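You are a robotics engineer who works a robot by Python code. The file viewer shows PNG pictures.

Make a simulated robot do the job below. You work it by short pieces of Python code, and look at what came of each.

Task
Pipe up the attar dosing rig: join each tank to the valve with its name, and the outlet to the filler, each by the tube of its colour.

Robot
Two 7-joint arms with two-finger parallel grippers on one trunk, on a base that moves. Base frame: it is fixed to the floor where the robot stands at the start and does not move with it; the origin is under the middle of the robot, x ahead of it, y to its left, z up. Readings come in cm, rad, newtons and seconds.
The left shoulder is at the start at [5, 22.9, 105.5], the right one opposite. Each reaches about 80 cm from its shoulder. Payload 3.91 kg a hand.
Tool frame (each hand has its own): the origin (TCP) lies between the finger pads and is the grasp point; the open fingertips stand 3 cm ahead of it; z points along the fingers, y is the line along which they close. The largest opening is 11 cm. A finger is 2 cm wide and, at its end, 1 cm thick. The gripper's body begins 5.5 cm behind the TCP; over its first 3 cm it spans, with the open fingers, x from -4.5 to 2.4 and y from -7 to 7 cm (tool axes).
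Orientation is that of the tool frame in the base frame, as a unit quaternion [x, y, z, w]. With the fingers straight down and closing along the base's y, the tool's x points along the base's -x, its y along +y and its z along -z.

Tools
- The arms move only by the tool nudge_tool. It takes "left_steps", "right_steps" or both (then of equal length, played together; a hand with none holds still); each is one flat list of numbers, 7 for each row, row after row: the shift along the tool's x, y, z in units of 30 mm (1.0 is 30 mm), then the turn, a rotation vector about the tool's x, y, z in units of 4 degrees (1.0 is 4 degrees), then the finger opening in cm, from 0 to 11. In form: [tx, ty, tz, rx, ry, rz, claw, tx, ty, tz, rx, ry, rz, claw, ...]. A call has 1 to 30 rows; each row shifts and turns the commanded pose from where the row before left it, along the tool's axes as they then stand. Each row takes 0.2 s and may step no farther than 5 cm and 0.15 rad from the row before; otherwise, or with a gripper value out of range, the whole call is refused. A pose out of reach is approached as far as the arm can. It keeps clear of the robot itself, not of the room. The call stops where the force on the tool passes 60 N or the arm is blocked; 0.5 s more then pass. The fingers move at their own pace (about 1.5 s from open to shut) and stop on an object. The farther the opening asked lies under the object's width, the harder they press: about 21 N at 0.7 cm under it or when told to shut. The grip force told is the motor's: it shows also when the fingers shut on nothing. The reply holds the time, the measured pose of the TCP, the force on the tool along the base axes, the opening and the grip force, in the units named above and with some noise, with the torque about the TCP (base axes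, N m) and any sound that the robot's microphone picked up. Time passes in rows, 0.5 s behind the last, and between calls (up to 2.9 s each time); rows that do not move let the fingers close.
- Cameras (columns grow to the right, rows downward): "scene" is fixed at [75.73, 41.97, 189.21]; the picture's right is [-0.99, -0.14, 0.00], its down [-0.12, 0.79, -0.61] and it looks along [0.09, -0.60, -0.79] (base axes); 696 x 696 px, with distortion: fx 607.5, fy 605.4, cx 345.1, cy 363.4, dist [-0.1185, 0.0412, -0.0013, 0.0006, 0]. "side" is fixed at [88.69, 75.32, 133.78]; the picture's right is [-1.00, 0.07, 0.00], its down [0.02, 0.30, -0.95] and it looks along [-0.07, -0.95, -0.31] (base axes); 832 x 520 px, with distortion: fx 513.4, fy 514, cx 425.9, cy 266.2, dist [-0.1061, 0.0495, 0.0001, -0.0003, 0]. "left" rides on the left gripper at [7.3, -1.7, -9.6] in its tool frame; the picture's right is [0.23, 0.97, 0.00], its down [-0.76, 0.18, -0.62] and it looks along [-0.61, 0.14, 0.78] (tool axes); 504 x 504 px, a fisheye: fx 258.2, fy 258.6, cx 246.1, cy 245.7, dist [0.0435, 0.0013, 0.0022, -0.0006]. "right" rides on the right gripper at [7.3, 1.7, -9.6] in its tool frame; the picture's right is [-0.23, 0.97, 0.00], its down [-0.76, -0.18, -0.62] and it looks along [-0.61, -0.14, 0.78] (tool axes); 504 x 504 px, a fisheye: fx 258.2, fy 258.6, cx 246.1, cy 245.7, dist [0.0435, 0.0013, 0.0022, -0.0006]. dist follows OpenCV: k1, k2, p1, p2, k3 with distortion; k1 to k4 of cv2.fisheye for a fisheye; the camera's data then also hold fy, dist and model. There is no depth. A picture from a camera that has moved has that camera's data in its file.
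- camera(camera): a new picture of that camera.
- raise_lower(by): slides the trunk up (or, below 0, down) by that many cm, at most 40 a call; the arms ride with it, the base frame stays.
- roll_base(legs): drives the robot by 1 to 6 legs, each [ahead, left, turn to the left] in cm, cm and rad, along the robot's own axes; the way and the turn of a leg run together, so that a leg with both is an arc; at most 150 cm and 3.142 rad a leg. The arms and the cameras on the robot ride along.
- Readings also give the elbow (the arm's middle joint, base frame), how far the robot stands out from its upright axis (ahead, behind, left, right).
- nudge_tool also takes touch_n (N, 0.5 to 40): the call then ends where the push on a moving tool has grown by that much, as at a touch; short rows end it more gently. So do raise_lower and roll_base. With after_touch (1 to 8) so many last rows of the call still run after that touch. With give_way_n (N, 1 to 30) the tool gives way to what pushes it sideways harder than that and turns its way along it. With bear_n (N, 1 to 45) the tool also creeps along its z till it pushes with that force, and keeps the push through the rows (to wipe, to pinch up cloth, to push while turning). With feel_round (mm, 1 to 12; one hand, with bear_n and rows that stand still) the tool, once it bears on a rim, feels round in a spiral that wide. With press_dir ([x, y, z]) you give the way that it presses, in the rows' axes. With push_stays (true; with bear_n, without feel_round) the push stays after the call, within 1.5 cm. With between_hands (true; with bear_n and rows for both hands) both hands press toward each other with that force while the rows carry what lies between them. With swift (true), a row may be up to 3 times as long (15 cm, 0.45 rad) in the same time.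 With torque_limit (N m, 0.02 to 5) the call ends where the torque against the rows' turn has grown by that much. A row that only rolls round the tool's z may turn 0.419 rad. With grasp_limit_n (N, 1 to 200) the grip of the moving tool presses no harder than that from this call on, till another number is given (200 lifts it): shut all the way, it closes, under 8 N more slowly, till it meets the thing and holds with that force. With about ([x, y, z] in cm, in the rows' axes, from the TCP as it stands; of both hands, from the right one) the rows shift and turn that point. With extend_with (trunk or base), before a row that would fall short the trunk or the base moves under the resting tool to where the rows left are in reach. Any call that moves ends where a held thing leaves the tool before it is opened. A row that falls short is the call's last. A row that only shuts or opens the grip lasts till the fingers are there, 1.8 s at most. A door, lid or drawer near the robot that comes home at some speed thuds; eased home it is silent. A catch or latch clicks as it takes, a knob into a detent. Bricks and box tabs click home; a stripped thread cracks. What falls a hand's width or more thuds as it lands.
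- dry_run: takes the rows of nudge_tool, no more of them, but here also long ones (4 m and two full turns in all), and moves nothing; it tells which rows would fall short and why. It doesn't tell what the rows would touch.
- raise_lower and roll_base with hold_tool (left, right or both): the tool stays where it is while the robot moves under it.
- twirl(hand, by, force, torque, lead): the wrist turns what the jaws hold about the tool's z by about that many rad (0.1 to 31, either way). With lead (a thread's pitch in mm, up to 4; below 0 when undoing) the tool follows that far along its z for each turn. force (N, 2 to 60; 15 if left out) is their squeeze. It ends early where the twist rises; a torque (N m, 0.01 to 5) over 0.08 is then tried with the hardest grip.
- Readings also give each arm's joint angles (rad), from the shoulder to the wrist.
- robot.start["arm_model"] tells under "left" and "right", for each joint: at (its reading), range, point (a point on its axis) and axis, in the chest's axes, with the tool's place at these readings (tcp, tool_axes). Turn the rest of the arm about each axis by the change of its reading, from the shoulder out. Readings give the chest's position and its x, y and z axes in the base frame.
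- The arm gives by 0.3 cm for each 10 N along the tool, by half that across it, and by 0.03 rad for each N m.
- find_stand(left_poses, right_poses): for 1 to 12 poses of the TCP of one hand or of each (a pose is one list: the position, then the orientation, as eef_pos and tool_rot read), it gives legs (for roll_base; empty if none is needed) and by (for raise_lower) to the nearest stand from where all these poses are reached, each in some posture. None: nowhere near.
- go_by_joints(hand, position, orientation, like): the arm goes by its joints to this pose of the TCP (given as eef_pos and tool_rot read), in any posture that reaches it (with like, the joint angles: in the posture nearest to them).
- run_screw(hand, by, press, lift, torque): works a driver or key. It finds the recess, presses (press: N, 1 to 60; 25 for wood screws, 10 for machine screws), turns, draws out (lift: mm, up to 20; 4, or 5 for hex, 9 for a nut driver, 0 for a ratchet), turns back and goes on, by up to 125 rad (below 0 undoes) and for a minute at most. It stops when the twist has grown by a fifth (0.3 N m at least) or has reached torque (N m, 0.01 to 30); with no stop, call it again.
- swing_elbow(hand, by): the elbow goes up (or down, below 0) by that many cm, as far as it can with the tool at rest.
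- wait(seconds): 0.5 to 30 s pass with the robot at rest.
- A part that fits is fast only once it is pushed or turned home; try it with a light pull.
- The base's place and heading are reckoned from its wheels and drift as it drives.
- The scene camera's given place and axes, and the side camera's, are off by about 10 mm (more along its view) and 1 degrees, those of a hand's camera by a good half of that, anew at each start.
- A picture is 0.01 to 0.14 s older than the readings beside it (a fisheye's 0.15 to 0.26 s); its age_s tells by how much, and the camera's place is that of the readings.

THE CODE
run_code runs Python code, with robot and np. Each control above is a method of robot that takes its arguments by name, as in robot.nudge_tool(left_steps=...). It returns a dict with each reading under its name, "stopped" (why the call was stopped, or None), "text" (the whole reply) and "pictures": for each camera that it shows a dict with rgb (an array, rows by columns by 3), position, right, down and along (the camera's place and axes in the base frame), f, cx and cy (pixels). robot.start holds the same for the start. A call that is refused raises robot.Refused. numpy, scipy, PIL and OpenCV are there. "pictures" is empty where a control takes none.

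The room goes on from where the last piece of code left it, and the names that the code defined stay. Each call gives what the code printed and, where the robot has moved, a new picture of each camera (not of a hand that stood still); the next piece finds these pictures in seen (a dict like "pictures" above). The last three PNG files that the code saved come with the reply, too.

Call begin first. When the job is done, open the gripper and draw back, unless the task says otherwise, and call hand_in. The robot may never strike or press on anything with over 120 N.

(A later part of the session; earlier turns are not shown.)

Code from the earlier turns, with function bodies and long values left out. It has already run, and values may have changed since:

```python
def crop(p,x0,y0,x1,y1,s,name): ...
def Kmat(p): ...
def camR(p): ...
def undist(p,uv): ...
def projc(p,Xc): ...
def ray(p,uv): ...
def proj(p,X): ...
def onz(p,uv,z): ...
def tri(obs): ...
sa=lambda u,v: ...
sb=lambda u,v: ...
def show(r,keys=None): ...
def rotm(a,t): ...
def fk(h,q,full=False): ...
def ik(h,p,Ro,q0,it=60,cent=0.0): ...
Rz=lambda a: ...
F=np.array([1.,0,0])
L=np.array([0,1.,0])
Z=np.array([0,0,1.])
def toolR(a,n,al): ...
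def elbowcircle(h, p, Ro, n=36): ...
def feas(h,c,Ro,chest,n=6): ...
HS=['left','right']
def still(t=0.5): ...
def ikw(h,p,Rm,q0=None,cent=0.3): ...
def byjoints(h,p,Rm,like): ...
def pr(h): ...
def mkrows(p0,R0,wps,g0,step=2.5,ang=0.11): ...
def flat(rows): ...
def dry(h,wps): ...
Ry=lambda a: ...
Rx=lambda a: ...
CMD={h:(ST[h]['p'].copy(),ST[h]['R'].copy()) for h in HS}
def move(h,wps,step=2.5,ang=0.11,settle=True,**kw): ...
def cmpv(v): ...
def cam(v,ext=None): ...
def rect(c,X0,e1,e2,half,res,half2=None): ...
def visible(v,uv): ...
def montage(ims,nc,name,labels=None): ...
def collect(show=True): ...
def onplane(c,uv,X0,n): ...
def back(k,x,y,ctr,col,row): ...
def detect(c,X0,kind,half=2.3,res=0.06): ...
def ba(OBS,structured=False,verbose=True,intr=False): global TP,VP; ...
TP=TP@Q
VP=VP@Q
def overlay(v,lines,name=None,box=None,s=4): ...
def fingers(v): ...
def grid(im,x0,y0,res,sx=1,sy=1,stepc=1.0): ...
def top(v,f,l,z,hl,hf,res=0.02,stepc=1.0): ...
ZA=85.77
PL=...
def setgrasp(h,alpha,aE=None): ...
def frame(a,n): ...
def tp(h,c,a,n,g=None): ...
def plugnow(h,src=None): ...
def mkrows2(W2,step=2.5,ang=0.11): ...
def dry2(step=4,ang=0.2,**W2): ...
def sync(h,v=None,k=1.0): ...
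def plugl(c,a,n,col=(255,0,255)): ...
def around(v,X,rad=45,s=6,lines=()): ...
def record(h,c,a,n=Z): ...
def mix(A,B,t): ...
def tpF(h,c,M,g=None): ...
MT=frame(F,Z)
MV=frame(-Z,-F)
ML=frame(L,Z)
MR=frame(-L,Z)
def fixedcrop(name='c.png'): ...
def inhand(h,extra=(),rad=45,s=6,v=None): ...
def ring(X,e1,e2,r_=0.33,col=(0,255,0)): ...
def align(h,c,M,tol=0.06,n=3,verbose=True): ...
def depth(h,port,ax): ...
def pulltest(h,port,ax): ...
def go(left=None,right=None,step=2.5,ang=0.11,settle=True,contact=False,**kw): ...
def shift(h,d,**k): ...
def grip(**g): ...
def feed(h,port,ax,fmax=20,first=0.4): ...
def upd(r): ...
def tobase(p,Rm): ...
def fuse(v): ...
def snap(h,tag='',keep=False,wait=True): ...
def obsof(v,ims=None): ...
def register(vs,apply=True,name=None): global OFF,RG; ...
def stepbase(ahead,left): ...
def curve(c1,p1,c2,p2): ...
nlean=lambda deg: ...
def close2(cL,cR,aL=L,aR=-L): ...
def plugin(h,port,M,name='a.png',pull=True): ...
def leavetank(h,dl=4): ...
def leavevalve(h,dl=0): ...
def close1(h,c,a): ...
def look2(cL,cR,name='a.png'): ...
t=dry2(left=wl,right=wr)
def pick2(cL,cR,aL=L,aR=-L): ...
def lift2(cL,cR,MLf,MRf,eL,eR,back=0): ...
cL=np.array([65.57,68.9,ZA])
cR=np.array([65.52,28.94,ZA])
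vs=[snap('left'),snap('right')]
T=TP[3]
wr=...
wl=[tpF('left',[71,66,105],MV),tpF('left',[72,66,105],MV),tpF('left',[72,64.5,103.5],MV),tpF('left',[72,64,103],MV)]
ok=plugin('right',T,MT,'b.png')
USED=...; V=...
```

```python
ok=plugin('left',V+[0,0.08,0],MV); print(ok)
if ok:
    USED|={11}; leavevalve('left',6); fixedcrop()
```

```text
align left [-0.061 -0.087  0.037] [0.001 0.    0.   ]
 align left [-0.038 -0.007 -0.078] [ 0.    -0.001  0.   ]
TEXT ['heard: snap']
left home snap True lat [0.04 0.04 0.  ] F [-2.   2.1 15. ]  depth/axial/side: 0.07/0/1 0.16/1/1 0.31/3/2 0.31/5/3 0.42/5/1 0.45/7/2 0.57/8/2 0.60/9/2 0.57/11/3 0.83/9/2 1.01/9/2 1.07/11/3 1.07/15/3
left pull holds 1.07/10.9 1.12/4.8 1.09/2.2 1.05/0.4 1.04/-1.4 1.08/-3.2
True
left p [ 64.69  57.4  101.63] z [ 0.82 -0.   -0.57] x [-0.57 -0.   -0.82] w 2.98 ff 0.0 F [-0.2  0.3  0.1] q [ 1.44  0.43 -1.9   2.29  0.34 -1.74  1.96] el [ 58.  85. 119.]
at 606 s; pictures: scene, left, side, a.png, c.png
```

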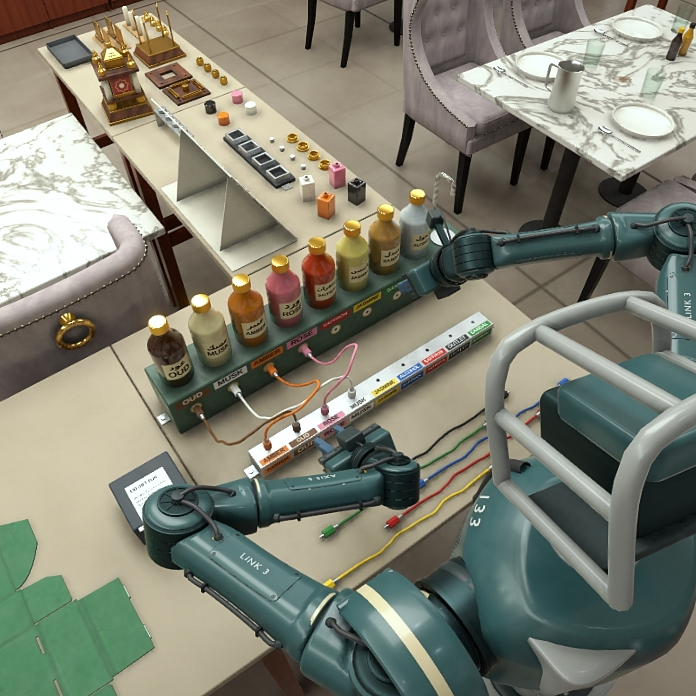

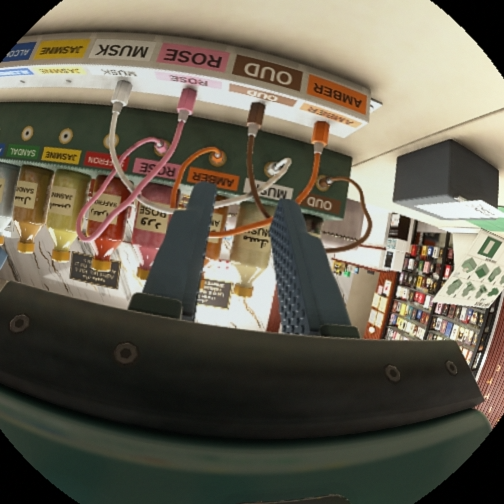

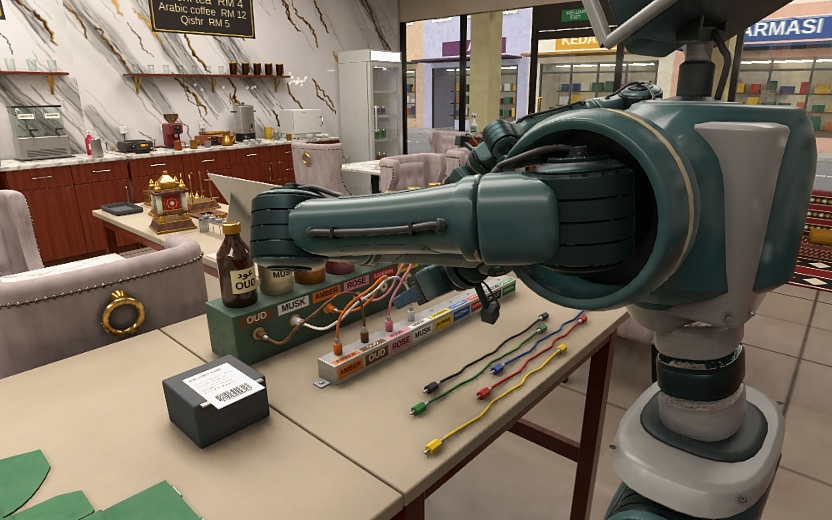

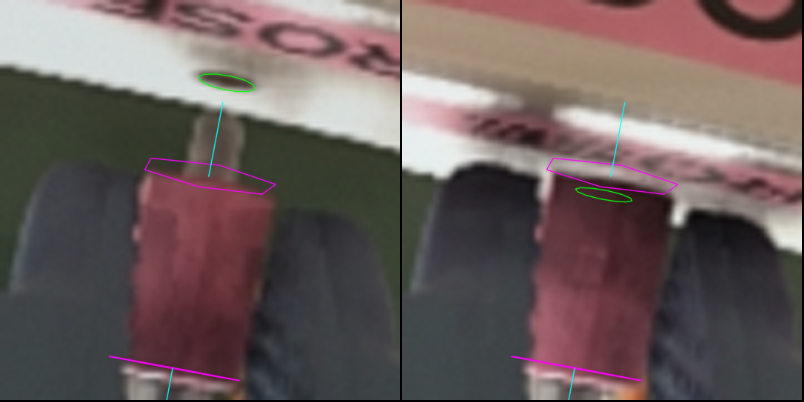

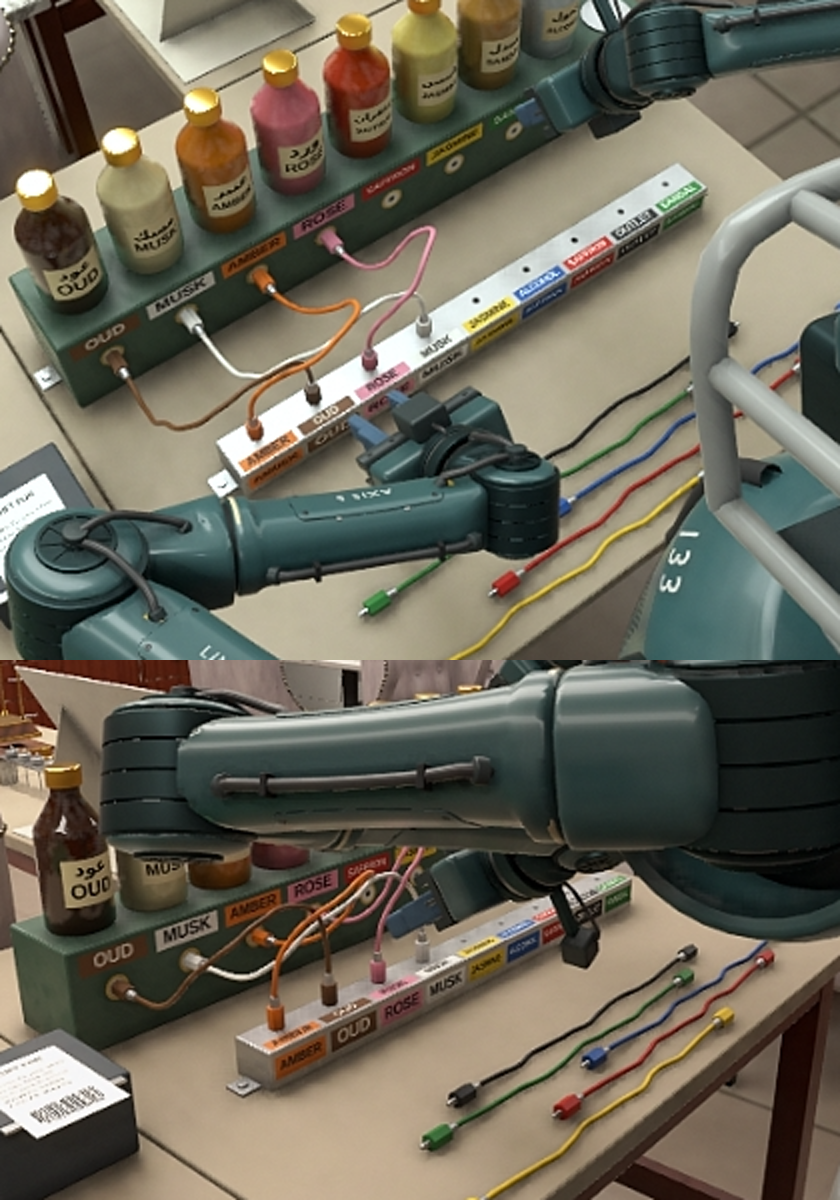

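```python
go(right=[([74,32,106],CMD['right'][1])],left=[(CMD['left'][0]+[2,6,2],CMD['left'][1])])
stepbase(0,-17)
vs=[snap('left'),snap('right')]; register(vs); register(vs,name='a.png')
PL.update(red=((52.45,53.6),(52.4,13.9)),yellow=((49.8,69),(49.8,29.2)),blue=((55,45),(55.0,5.2)),green=((57.8,64.28),(57.8,24.4)))
setgrasp('left',52); setgrasp('right',55)
cL=np.r_[PL['red'][0],ZA]; cR=np.r_[PL['red'][1],ZA]
wl=[tpF('left',[64,52,101],mix(MV,ML,0.5),2.1),tp('left',cL+[4,0,9],L,Z),tp('left',cL+[0,0,2],L,Z)]
wr=[tpF('right',[66,14,102],mix(MT,MR,0.5),2.1),tp('right',cR+[4,0,9],-L,Z),tp('right',cR+[0,0,2],-L,Z)]
print(dry2(left=wl+[tp('left',cL,L,Z)],right=wr+[tp('right',cR,-L,Z)]))
```

```text
base None [ 23.148  34.809 123.75 ] [ 1.    -0.022  0.   ]
register n [2, 5] shift [-0.013 -0.203 -0.005] yaw -0.0002 rms 0.05 max 0.12
register n [2, 5] shift [ 0.     0.    -0.005] yaw 0.0 rms 0.05 max 0.12
16 rows: every row is in reach
at 614 s; pictures: scene, right, left, side, a.png
```

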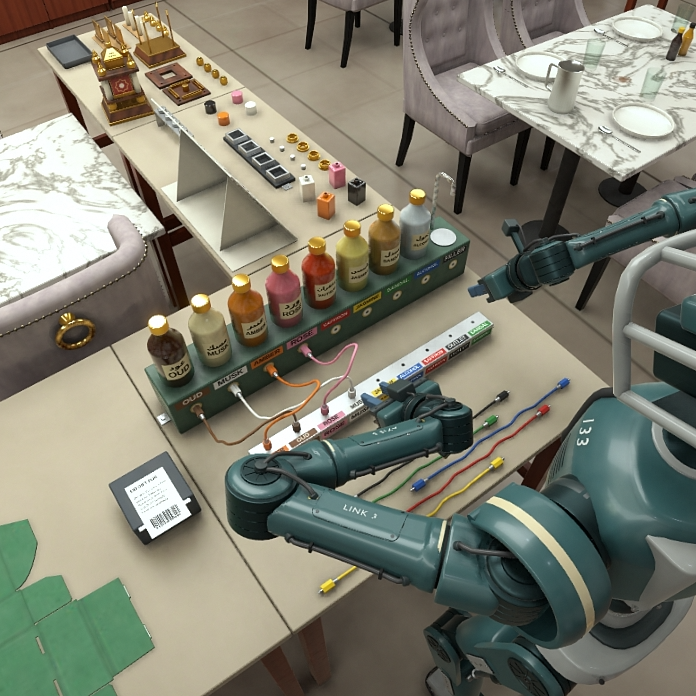

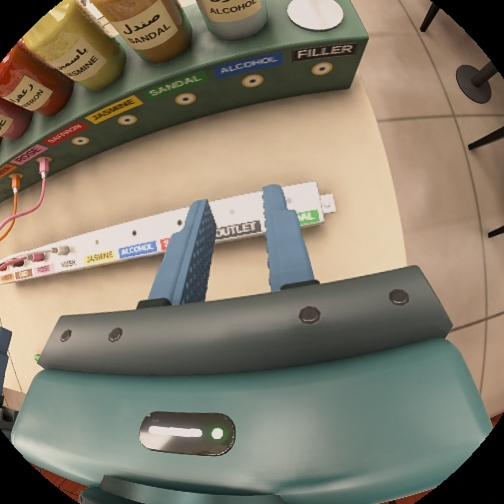

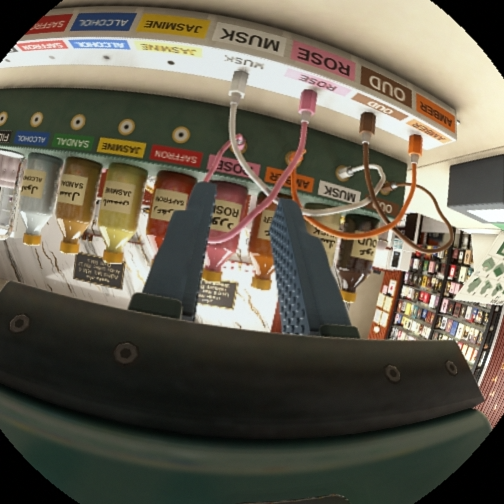

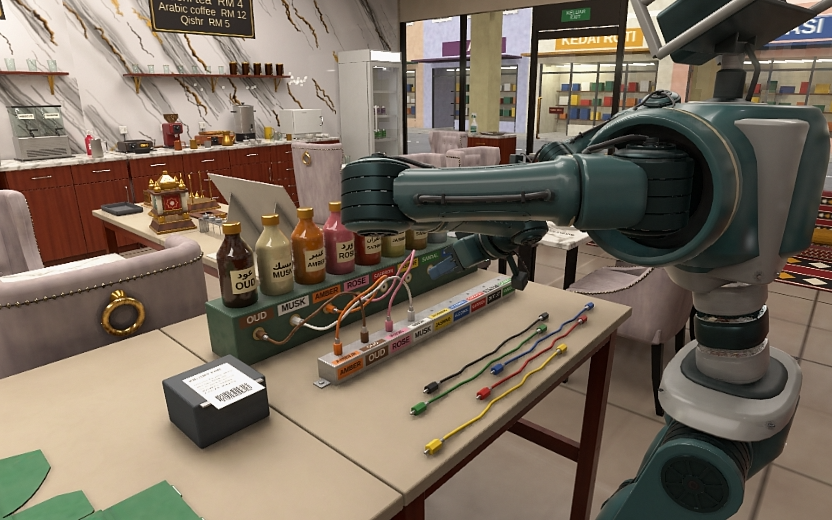

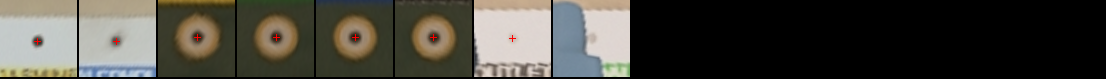

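```python
def look2(cL,cR,name='a.png',pre=None):
    ims=[]
    for h,c in (('left',cL),('right',cR)):
        v,d,rv=sync(h); pr(h); ims.append(top(v,c[0],c[1],ZA,3.2,3.2,0.0125))
    if pre:
        for v,c in zip(pre,(cL,cR)): ims.append(top(v,c[0],c[1],ZA,4.5,4.5,0.0176))
    montage(ims,2,name)
go(left=wl[:2],right=wr[:2],step=2.0,ang=0.11); pre=[snap('left'),snap('right')]
go(left=wl[2:],right=wr[2:],step=1.5); look2(cL,cR,pre=pre)
```

```text
left p [52.38 51.78 90.34] z [-0.    0.61 -0.79] x [-0.    0.79  0.61] w 2.1 ff 0.0 F [ 0.3 -0.3 -0. ] q [ 1.55  0.29 -2.22  2.06  1.41 -1.64  0.28] el [ 59.  64. 122.]
right p [52.36 15.32 90.13] z [ 0.   -0.57 -0.82] x [ 0.   -0.82  0.57] w 2.07 ff 0.0 F [ 0.1  0.2 -0. ] q [ 1.52  0.4  -2.18  2.1   1.3  -1.66  0.2 ] el [ 56.   1. 121.]
at 623 s; pictures: scene, right, left, side, a.png
```

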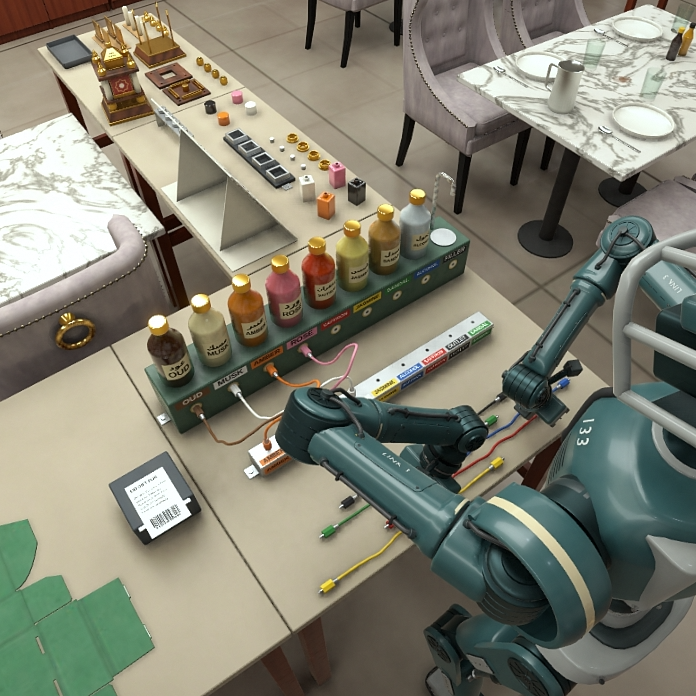

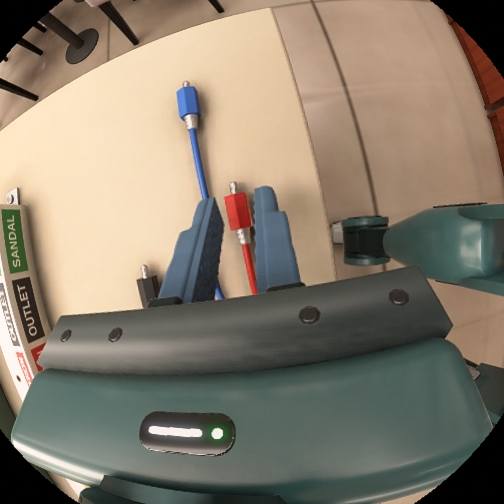

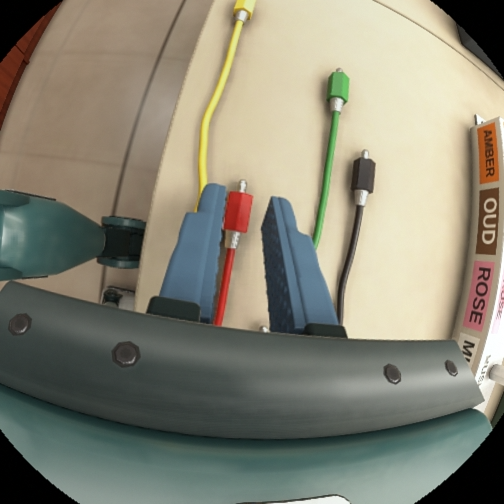

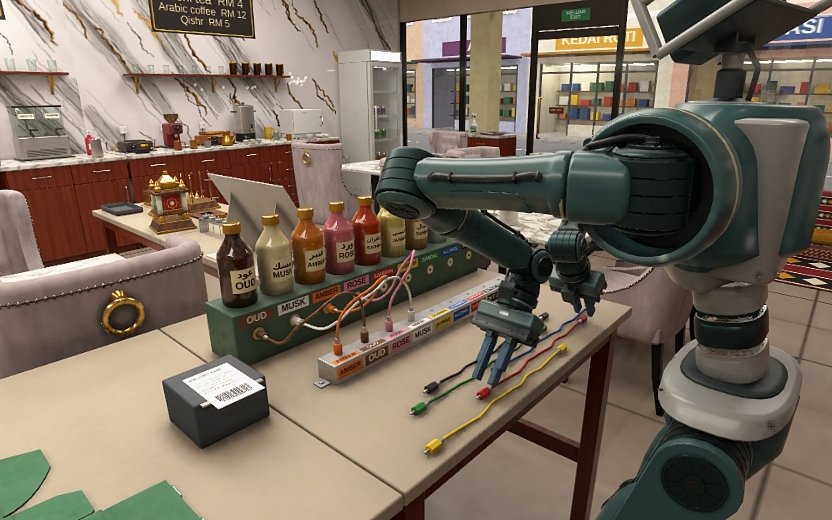

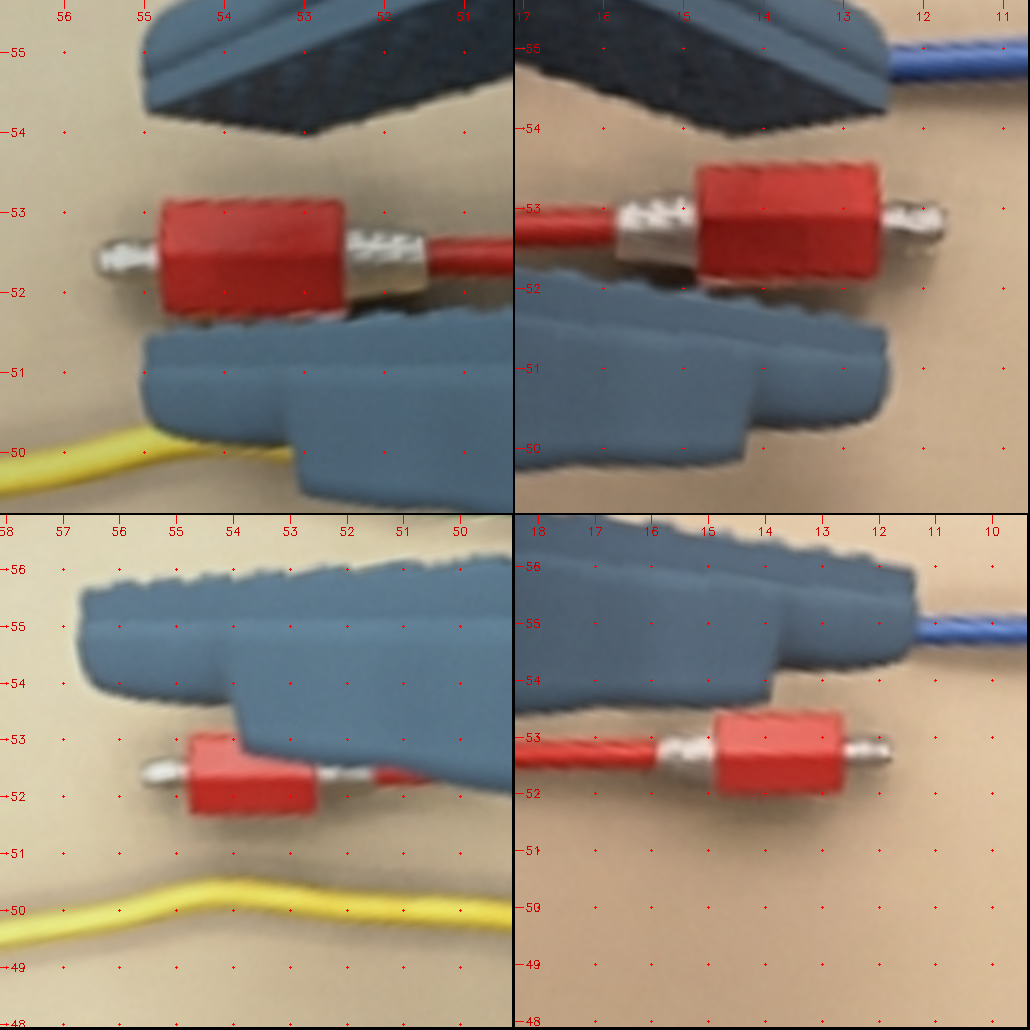

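```python
def pick2(cL,cR,aL=L,aR=-L,sL=0,sR=0):
    r=go(left=[tp('left',cL+Z*1.7,aL,Z)],right=[tp('right',cR+Z*1.7,aR,Z)],step=0.5); 
    for h in HS: sync(h)
    r=go(left=[tp('left',cL+Z*0.65,aL,Z)],right=[tp('right',cR+Z*0.65,aR,Z)],step=0.25,touch_n=4); assert not r['bad']
    cL=cL+F*sL; cR=cR+F*sR
    if sL or sR:
        r=go(left=[tp('left',cL+Z*0.6,aL,Z)],right=[tp('right',cR+Z*0.6,aR,Z)],step=0.15,touch_n=4); assert not r['bad']
    for h in HS: sync(h)
    close2(cL,cR,aL,aR); return cL,cR
cL=np.array([52.42,53.62,ZA]); cR=np.array([52.8,13.7,ZA])
cL,cR=pick2(cL,cR,sL=0.45,sR=-0.55)
montage([inhand('left'),inhand('right')],2,'a.png')
```

```text
F [ 0.254 -0.044 -0.28 ] [-0.099  0.085  0.02 ]
left grasp [-0.271  0.     3.039] [0.786 0.    0.618]
right grasp [-0.212  0.     2.923] [0.816 0.    0.578]
w 1.47 1.46 F [-0.118  0.39   0.06 ] [ 0.02  -0.149 -0.03 ]
at 635 s; pictures: scene, right, left, side, a.png
```

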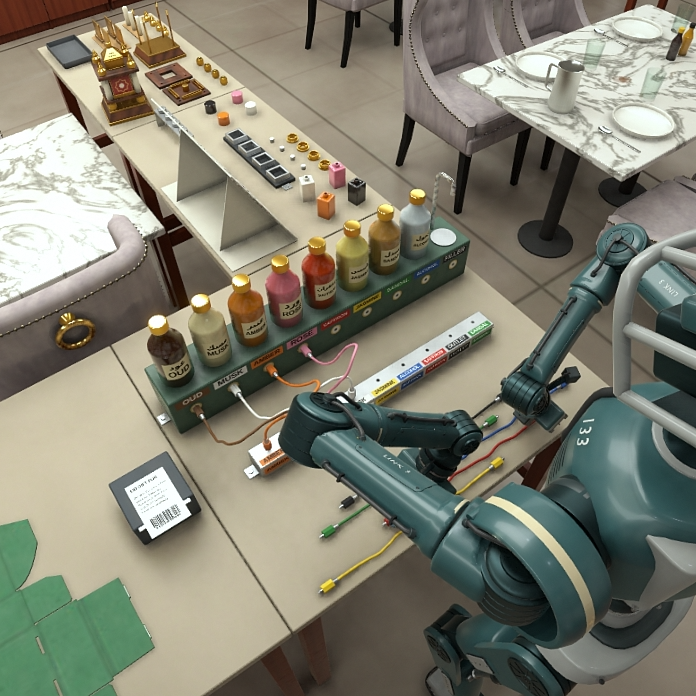

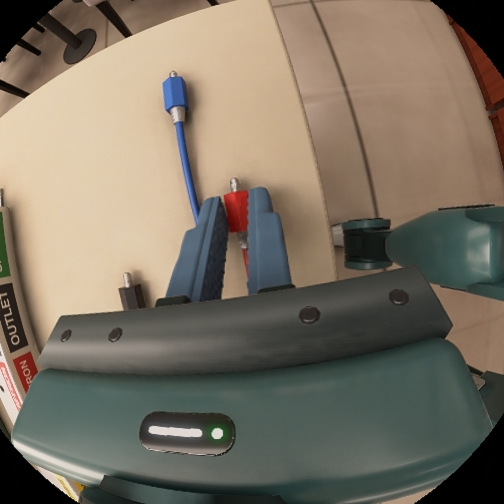

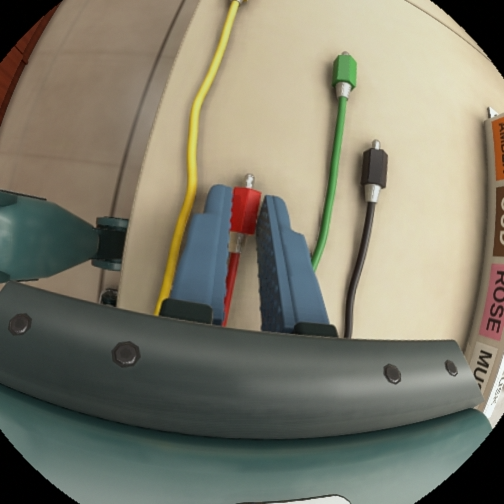

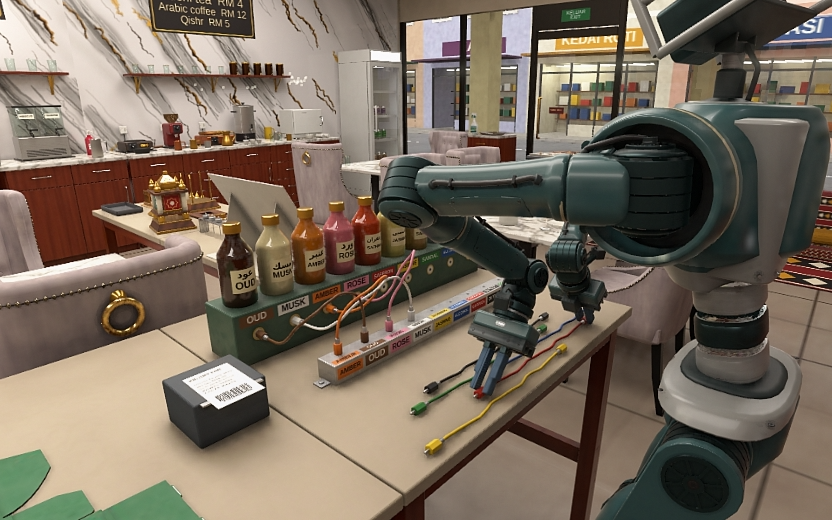

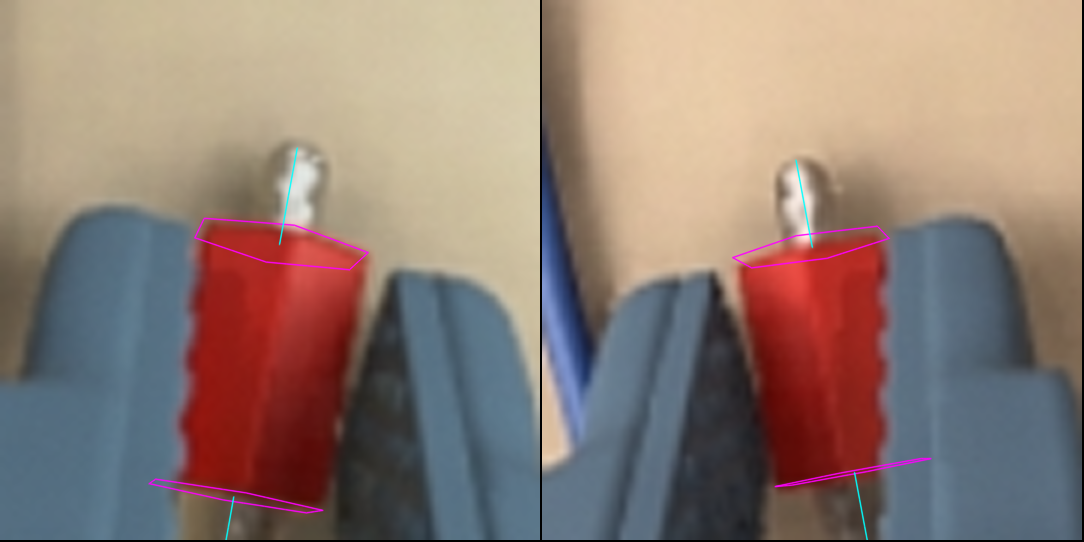

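```python
lift2(cL,cR,MT,MV,[71,40,106],[68,14,104],back=7)
vs=[snap('left'),snap('right')]; register(vs)
T=TP[4]
wl=[tpF('left',T+[-15,-3,16],MT),tpF('left',T+[-6,-4,11],MT),tpF('left',T+[-4.5,-2.5,4],MT),tpF('left',T+[-3.3,0,0],MT)]
wr=[tpF('right',[70,12,104],MV),tpF('right',[73,13,103],MV),tpF('right',[73.5,17,101],MV),tpF('right',[74,20,100],MV)]
t=dry2(left=wl,right=wr); print(t); assert 'every row' in t
r=go(left=wl[:2],right=wr[:2],step=1.2,touch_n=3); assert not r['bad']
r=go(left=wl[2:],right=wr[2:],step=0.8,touch_n=3); pr('left'); pr('right')
register(vs+[snap('left'),snap('right')])
montage([inhand('left',[ring(T,L,Z)]),inhand('right')],2,'a.png'); fixedcrop()
```

```text
16 rows: every row is in reach
left p [ 69.17  40.05 108.51] z [ 0.62  0.   -0.78] x [ 0.78 -0.    0.62] w 1.47 ff 21.2 F [ 0.4  0.1 -0.5] q [ 2.07  0.37 -2.08  2.1   1.11 -1.19 -1.26] el [ 55.  67. 137.]
right p [ 65.46  13.76 105.51] z [ 0.82  0.   -0.57] x [-0.57 -0.   -0.82] w 1.46 ff 21.3 F [-0.1 -0.3 -0.2] q [ 1.48  1.09 -1.81  2.48  0.31 -1.34  1.6 ] el [ 43. -15. 122.]
register n [1, 2] shift [-0.097 -0.023 -0.001] yaw 0.0018 rms 0.04 max 0.06
9 rows: every row is in reach
left p [86.8  37.95 93.57] z [ 0.62 -0.   -0.78] x [ 0.78 -0.    0.62] w 1.47 ff 20.8 F [ 0.4 -0.2 -0.3] q [ 1.61  0.12 -2.17  1.2   1.04 -0.82 -1.62] el [ 59.  59. 123.]
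right p [ 71.54  20.04 101.3 ] z [ 0.82  0.   -0.57] x [-0.57 -0.   -0.82] w 1.46 ff 20.9 F [-0.3  0.3 -0.2] q [ 1.43  0.77 -1.83  2.19  0.29 -1.34  1.69] el [ 51.  -9. 119.]
register n [2, 2, 2, 8] shift [ 0.056 -0.032 -0.005] yaw -0.002 rms 0.05 max 0.14
at 660 s; pictures: scene, right, left, side, a.png, c.png
```

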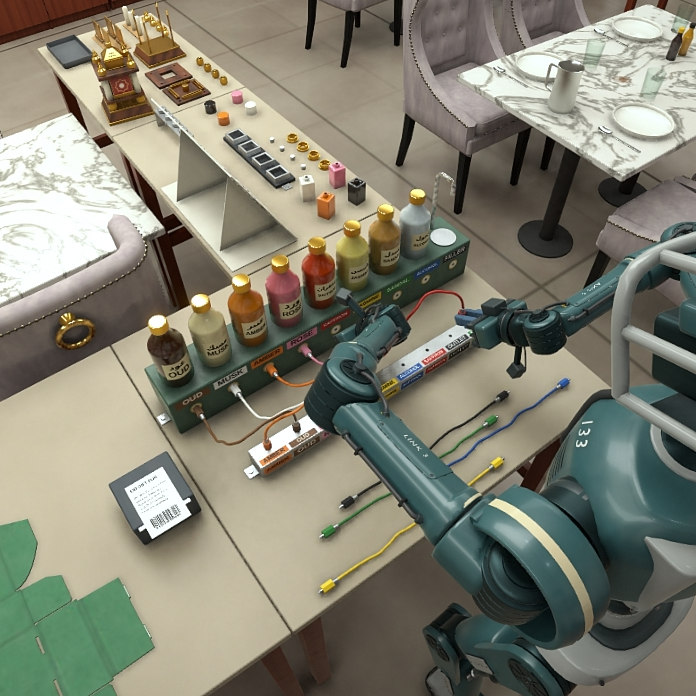

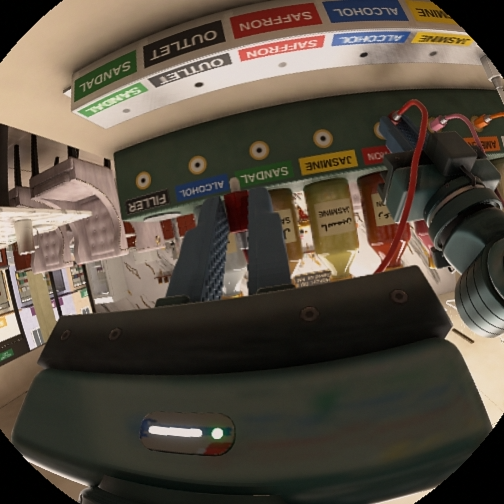

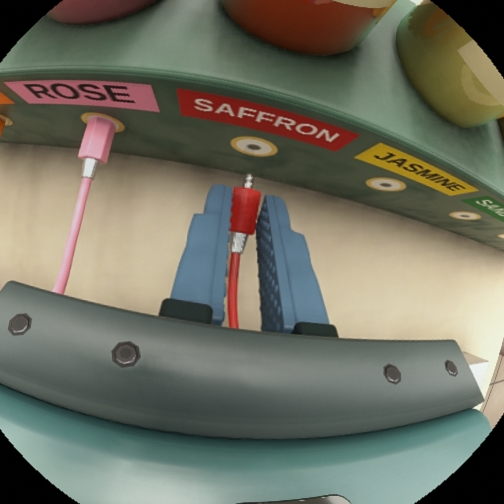

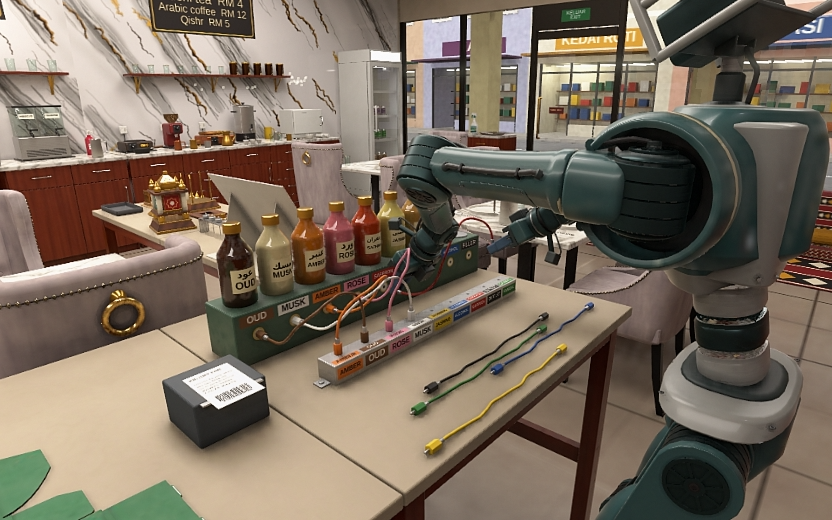

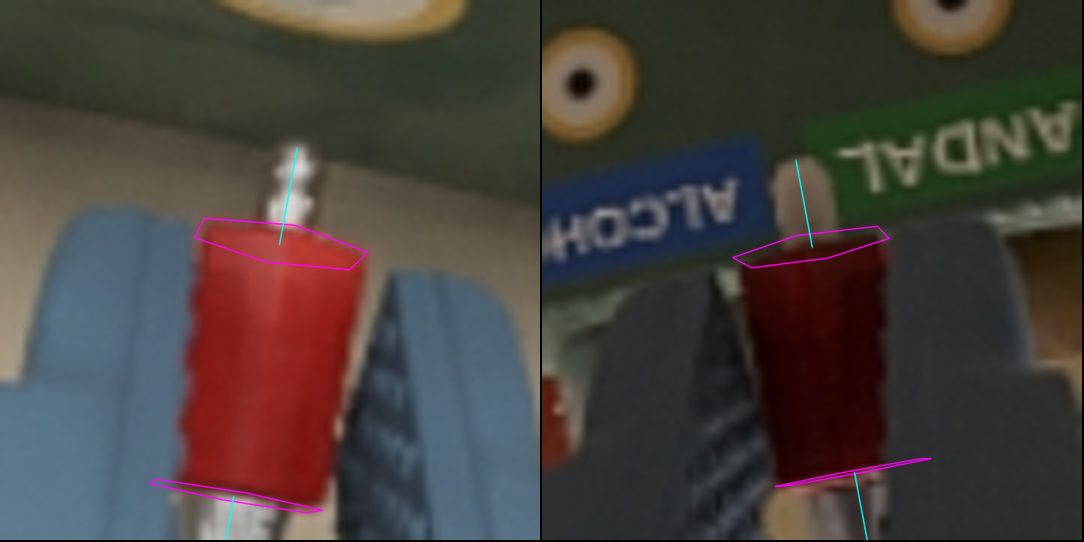

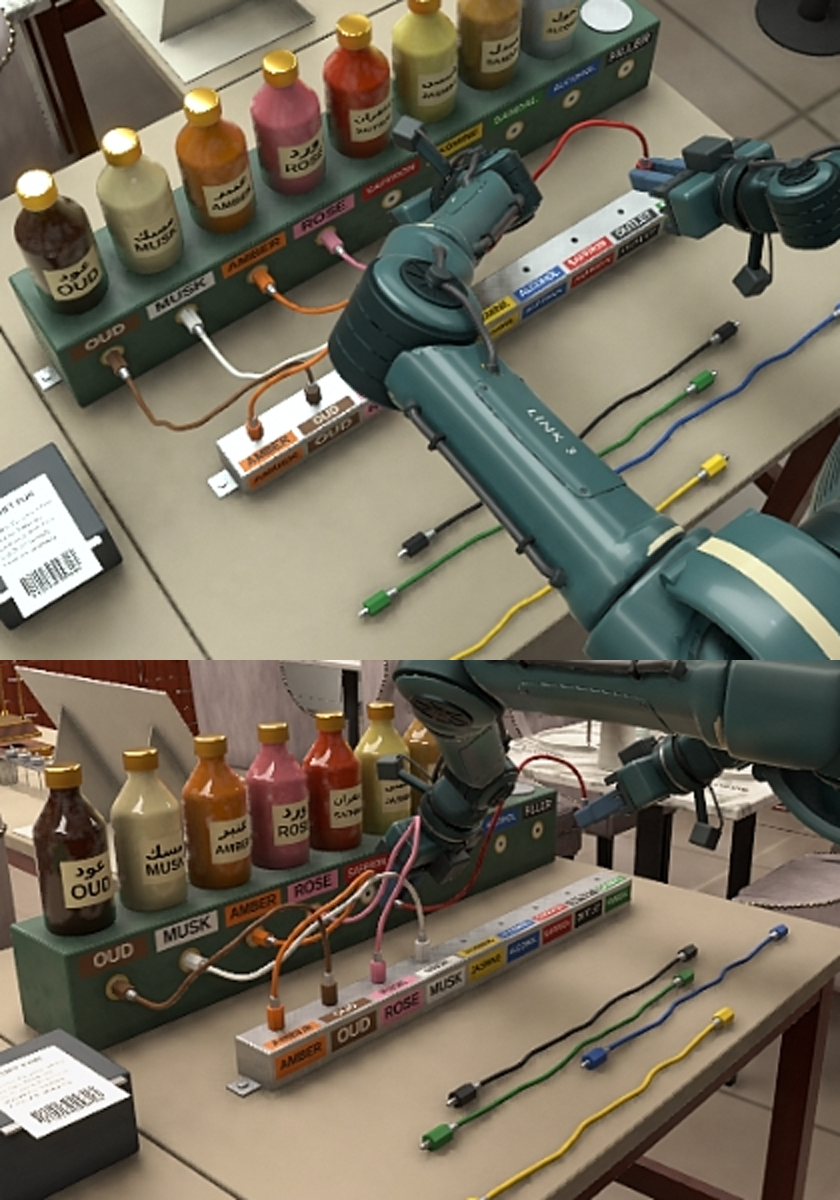

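```python
def tovalve(h,V,side):
    w=[tpF(h,V+[-6,side*2,8],MV),tpF(h,V+[-6,0,5],MV),tpF(h,V+[-3.5,0,3],MV),tpF(h,V+[0,0,2.9],MV)]
    t=dry2(**{h:w}); print(t); assert 'every row' in t
    r=go(**{h:w},step=0.8,touch_n=3); pr(h)
    montage([inhand(h,[ring(V,L,F)],rad=80,s=3)],1,'a.png'); return r
ok=plugin('left',T,MT,'b.png'); print(ok)
if ok:
    USED|={4}
    if leavetank('left',-2):
        p,Rm=CMD['left']; r=go(left=[(p+[-1,0,5],Rm),(p+[-7,12,7],Rm)],step=1.5,touch_n=3)
        V=VP[6]; tovalve('right',V,-1); fixedcrop()
```

```text
align left [ 0.002 -0.018  0.025] [-0.    -0.003  0.003]
TEXT ['heard: snap']
left home snap True lat [ 0.   -0.02  0.04] F [-15.7   3.1   0.5]  depth/axial/side: 0.11/1/1 0.15/2/1 0.22/3/1 0.21/5/1 0.34/7/1 0.40/8/1 0.54/10/2 0.58/11/2 0.78/9/1 0.96/9/1 0.98/11/2 0.96/16/3
left pull holds 0.96/9.4 0.91/5.4 0.94/0.3 0.91/-2.1 0.92/-3.2
True
left p [ 83.33  36.02 107.82] z [ 0.62 -0.   -0.78] x [0.78 0.   0.62] w 2.98 ff 0.1 F [0.3 0.2 0.1] q [ 1.89  0.2  -2.03  1.46  1.24 -1.04 -1.68] el [ 58.  61. 132.]
5 rows: every row is in reach
right p [74.7  24.91 93.35] z [ 0.82  0.   -0.57] x [-0.57 -0.   -0.82] w 1.46 ff 20.6 F [ 0.1 -0.  -0.1] q [ 1.27  0.54 -1.87  1.89  0.15 -1.28  1.77] el [ 53.  -3. 114.]
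at 708 s; pictures: scene, right, left, side, b.png, a.png, c.png
```

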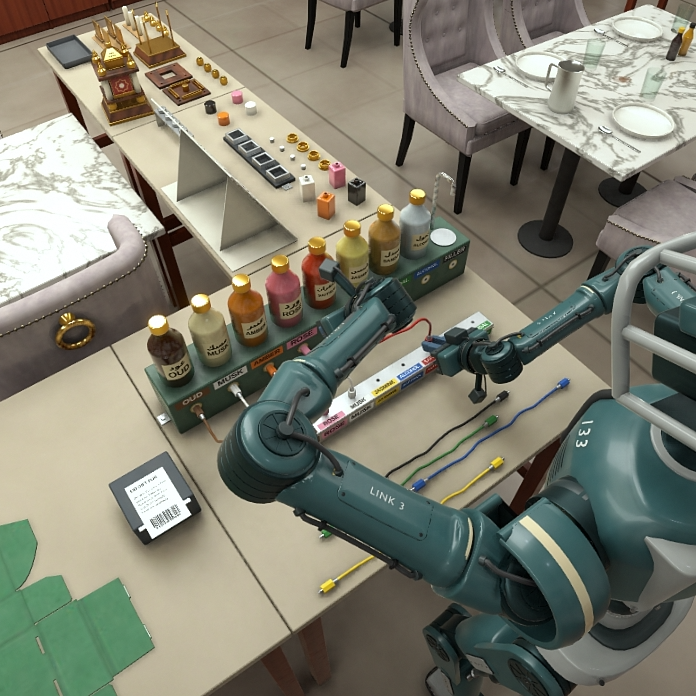

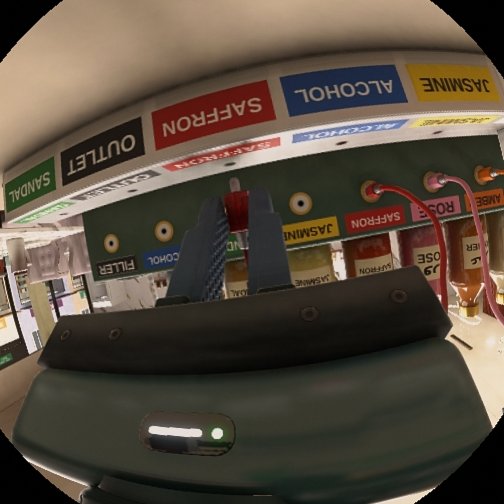

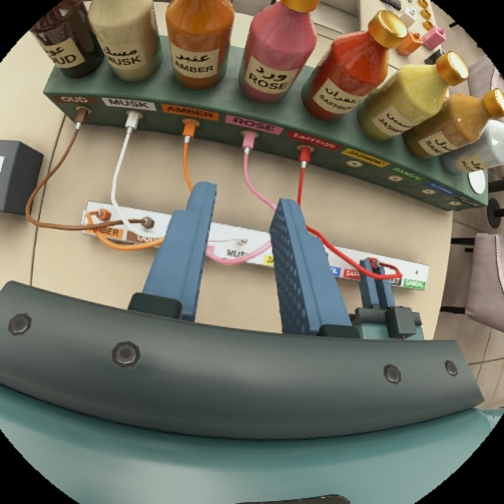

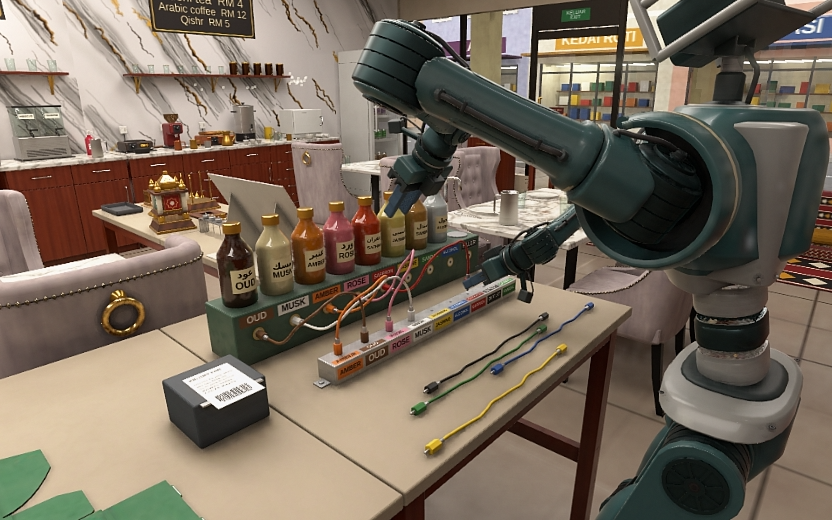

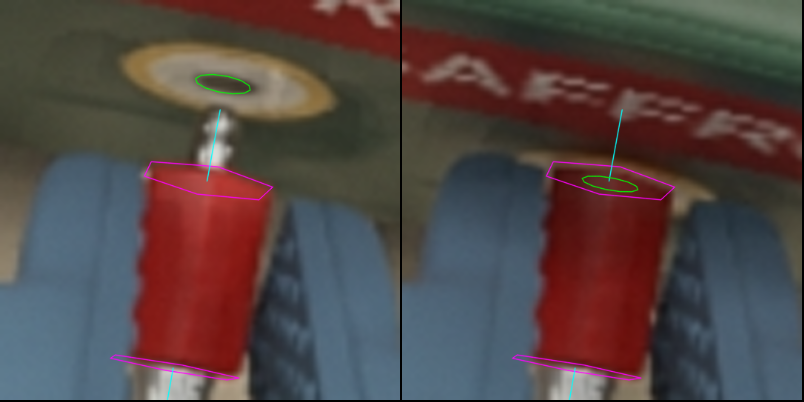

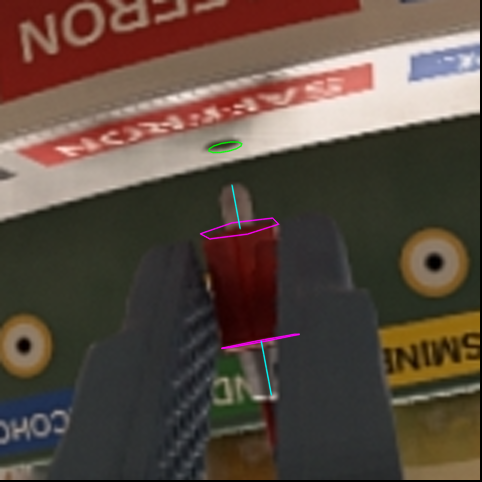

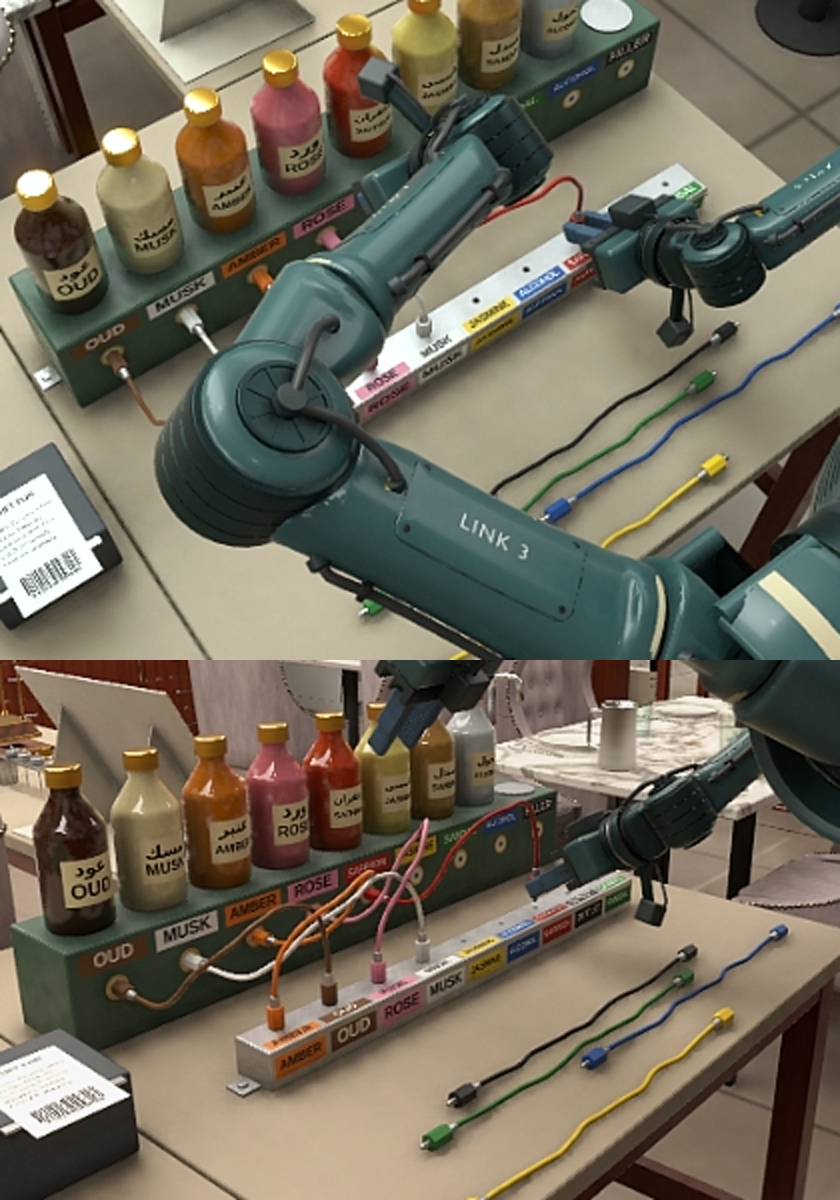

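```python
ok=plugin('right',V,MV); print(ok)
if ok:
    USED|={15}; leavevalve('right',-2)
    setgrasp('left',55); setgrasp('right',52)
    cL=np.r_[PL['yellow'][0],ZA]; cR=np.r_[PL['yellow'][1],ZA]
    wl=[tpF('left',[66,60,108],mix(MT,ML,0.5),2.4),tp('left',cL+[4,0,9],L,Z),tp('left',cL+[0,0,2],L,Z)]
    wr=[tpF('right',[63,25,101],mix(MV,MR,0.5),2.1),tp('right',cR+[4,0,9],-L,Z),tp('right',cR+[0,0,2],-L,Z)]
    print(dry2(left=wl+[tp('left',cL,L,Z)],right=wr+[tp('right',cR,-L,Z)]))
```

```text
align right [ 0.018 -0.013  0.08 ] [-0.007 -0.002  0.   ]
TEXT ['heard: snap']
right home snap True lat [0.06 0.02 0.  ] F [-2.  -2.  15.3]  depth/axial/side: 0.01/-0/0 0.07/1/2 0.18/2/3 0.33/3/3 0.33/5/2 0.35/6/2 0.48/8/2 0.59/9/3 0.66/11/4 0.65/12/2 1.03/9/3 1.03/12/2 1.03/12/2 1.05/15/3
right pull holds 1.06/10.5 1.07/6.7 0.97/5.0 1.01/0.9 0.98/-0.1 1.00/-1.7 1.03/-3.1
True
right p [ 64.58  22.84 101.77] z [ 0.82 -0.01 -0.58] x [-0.58  0.   -0.82] w 2.95 ff 0.0 F [0.1 0.  0. ] q [ 1.36  0.69 -1.81  2.38  0.24 -1.62  1.76] el [ 51.  -7. 117.]
16 rows: every row is in reach
at 745 s; pictures: scene, right, side, a.png
```

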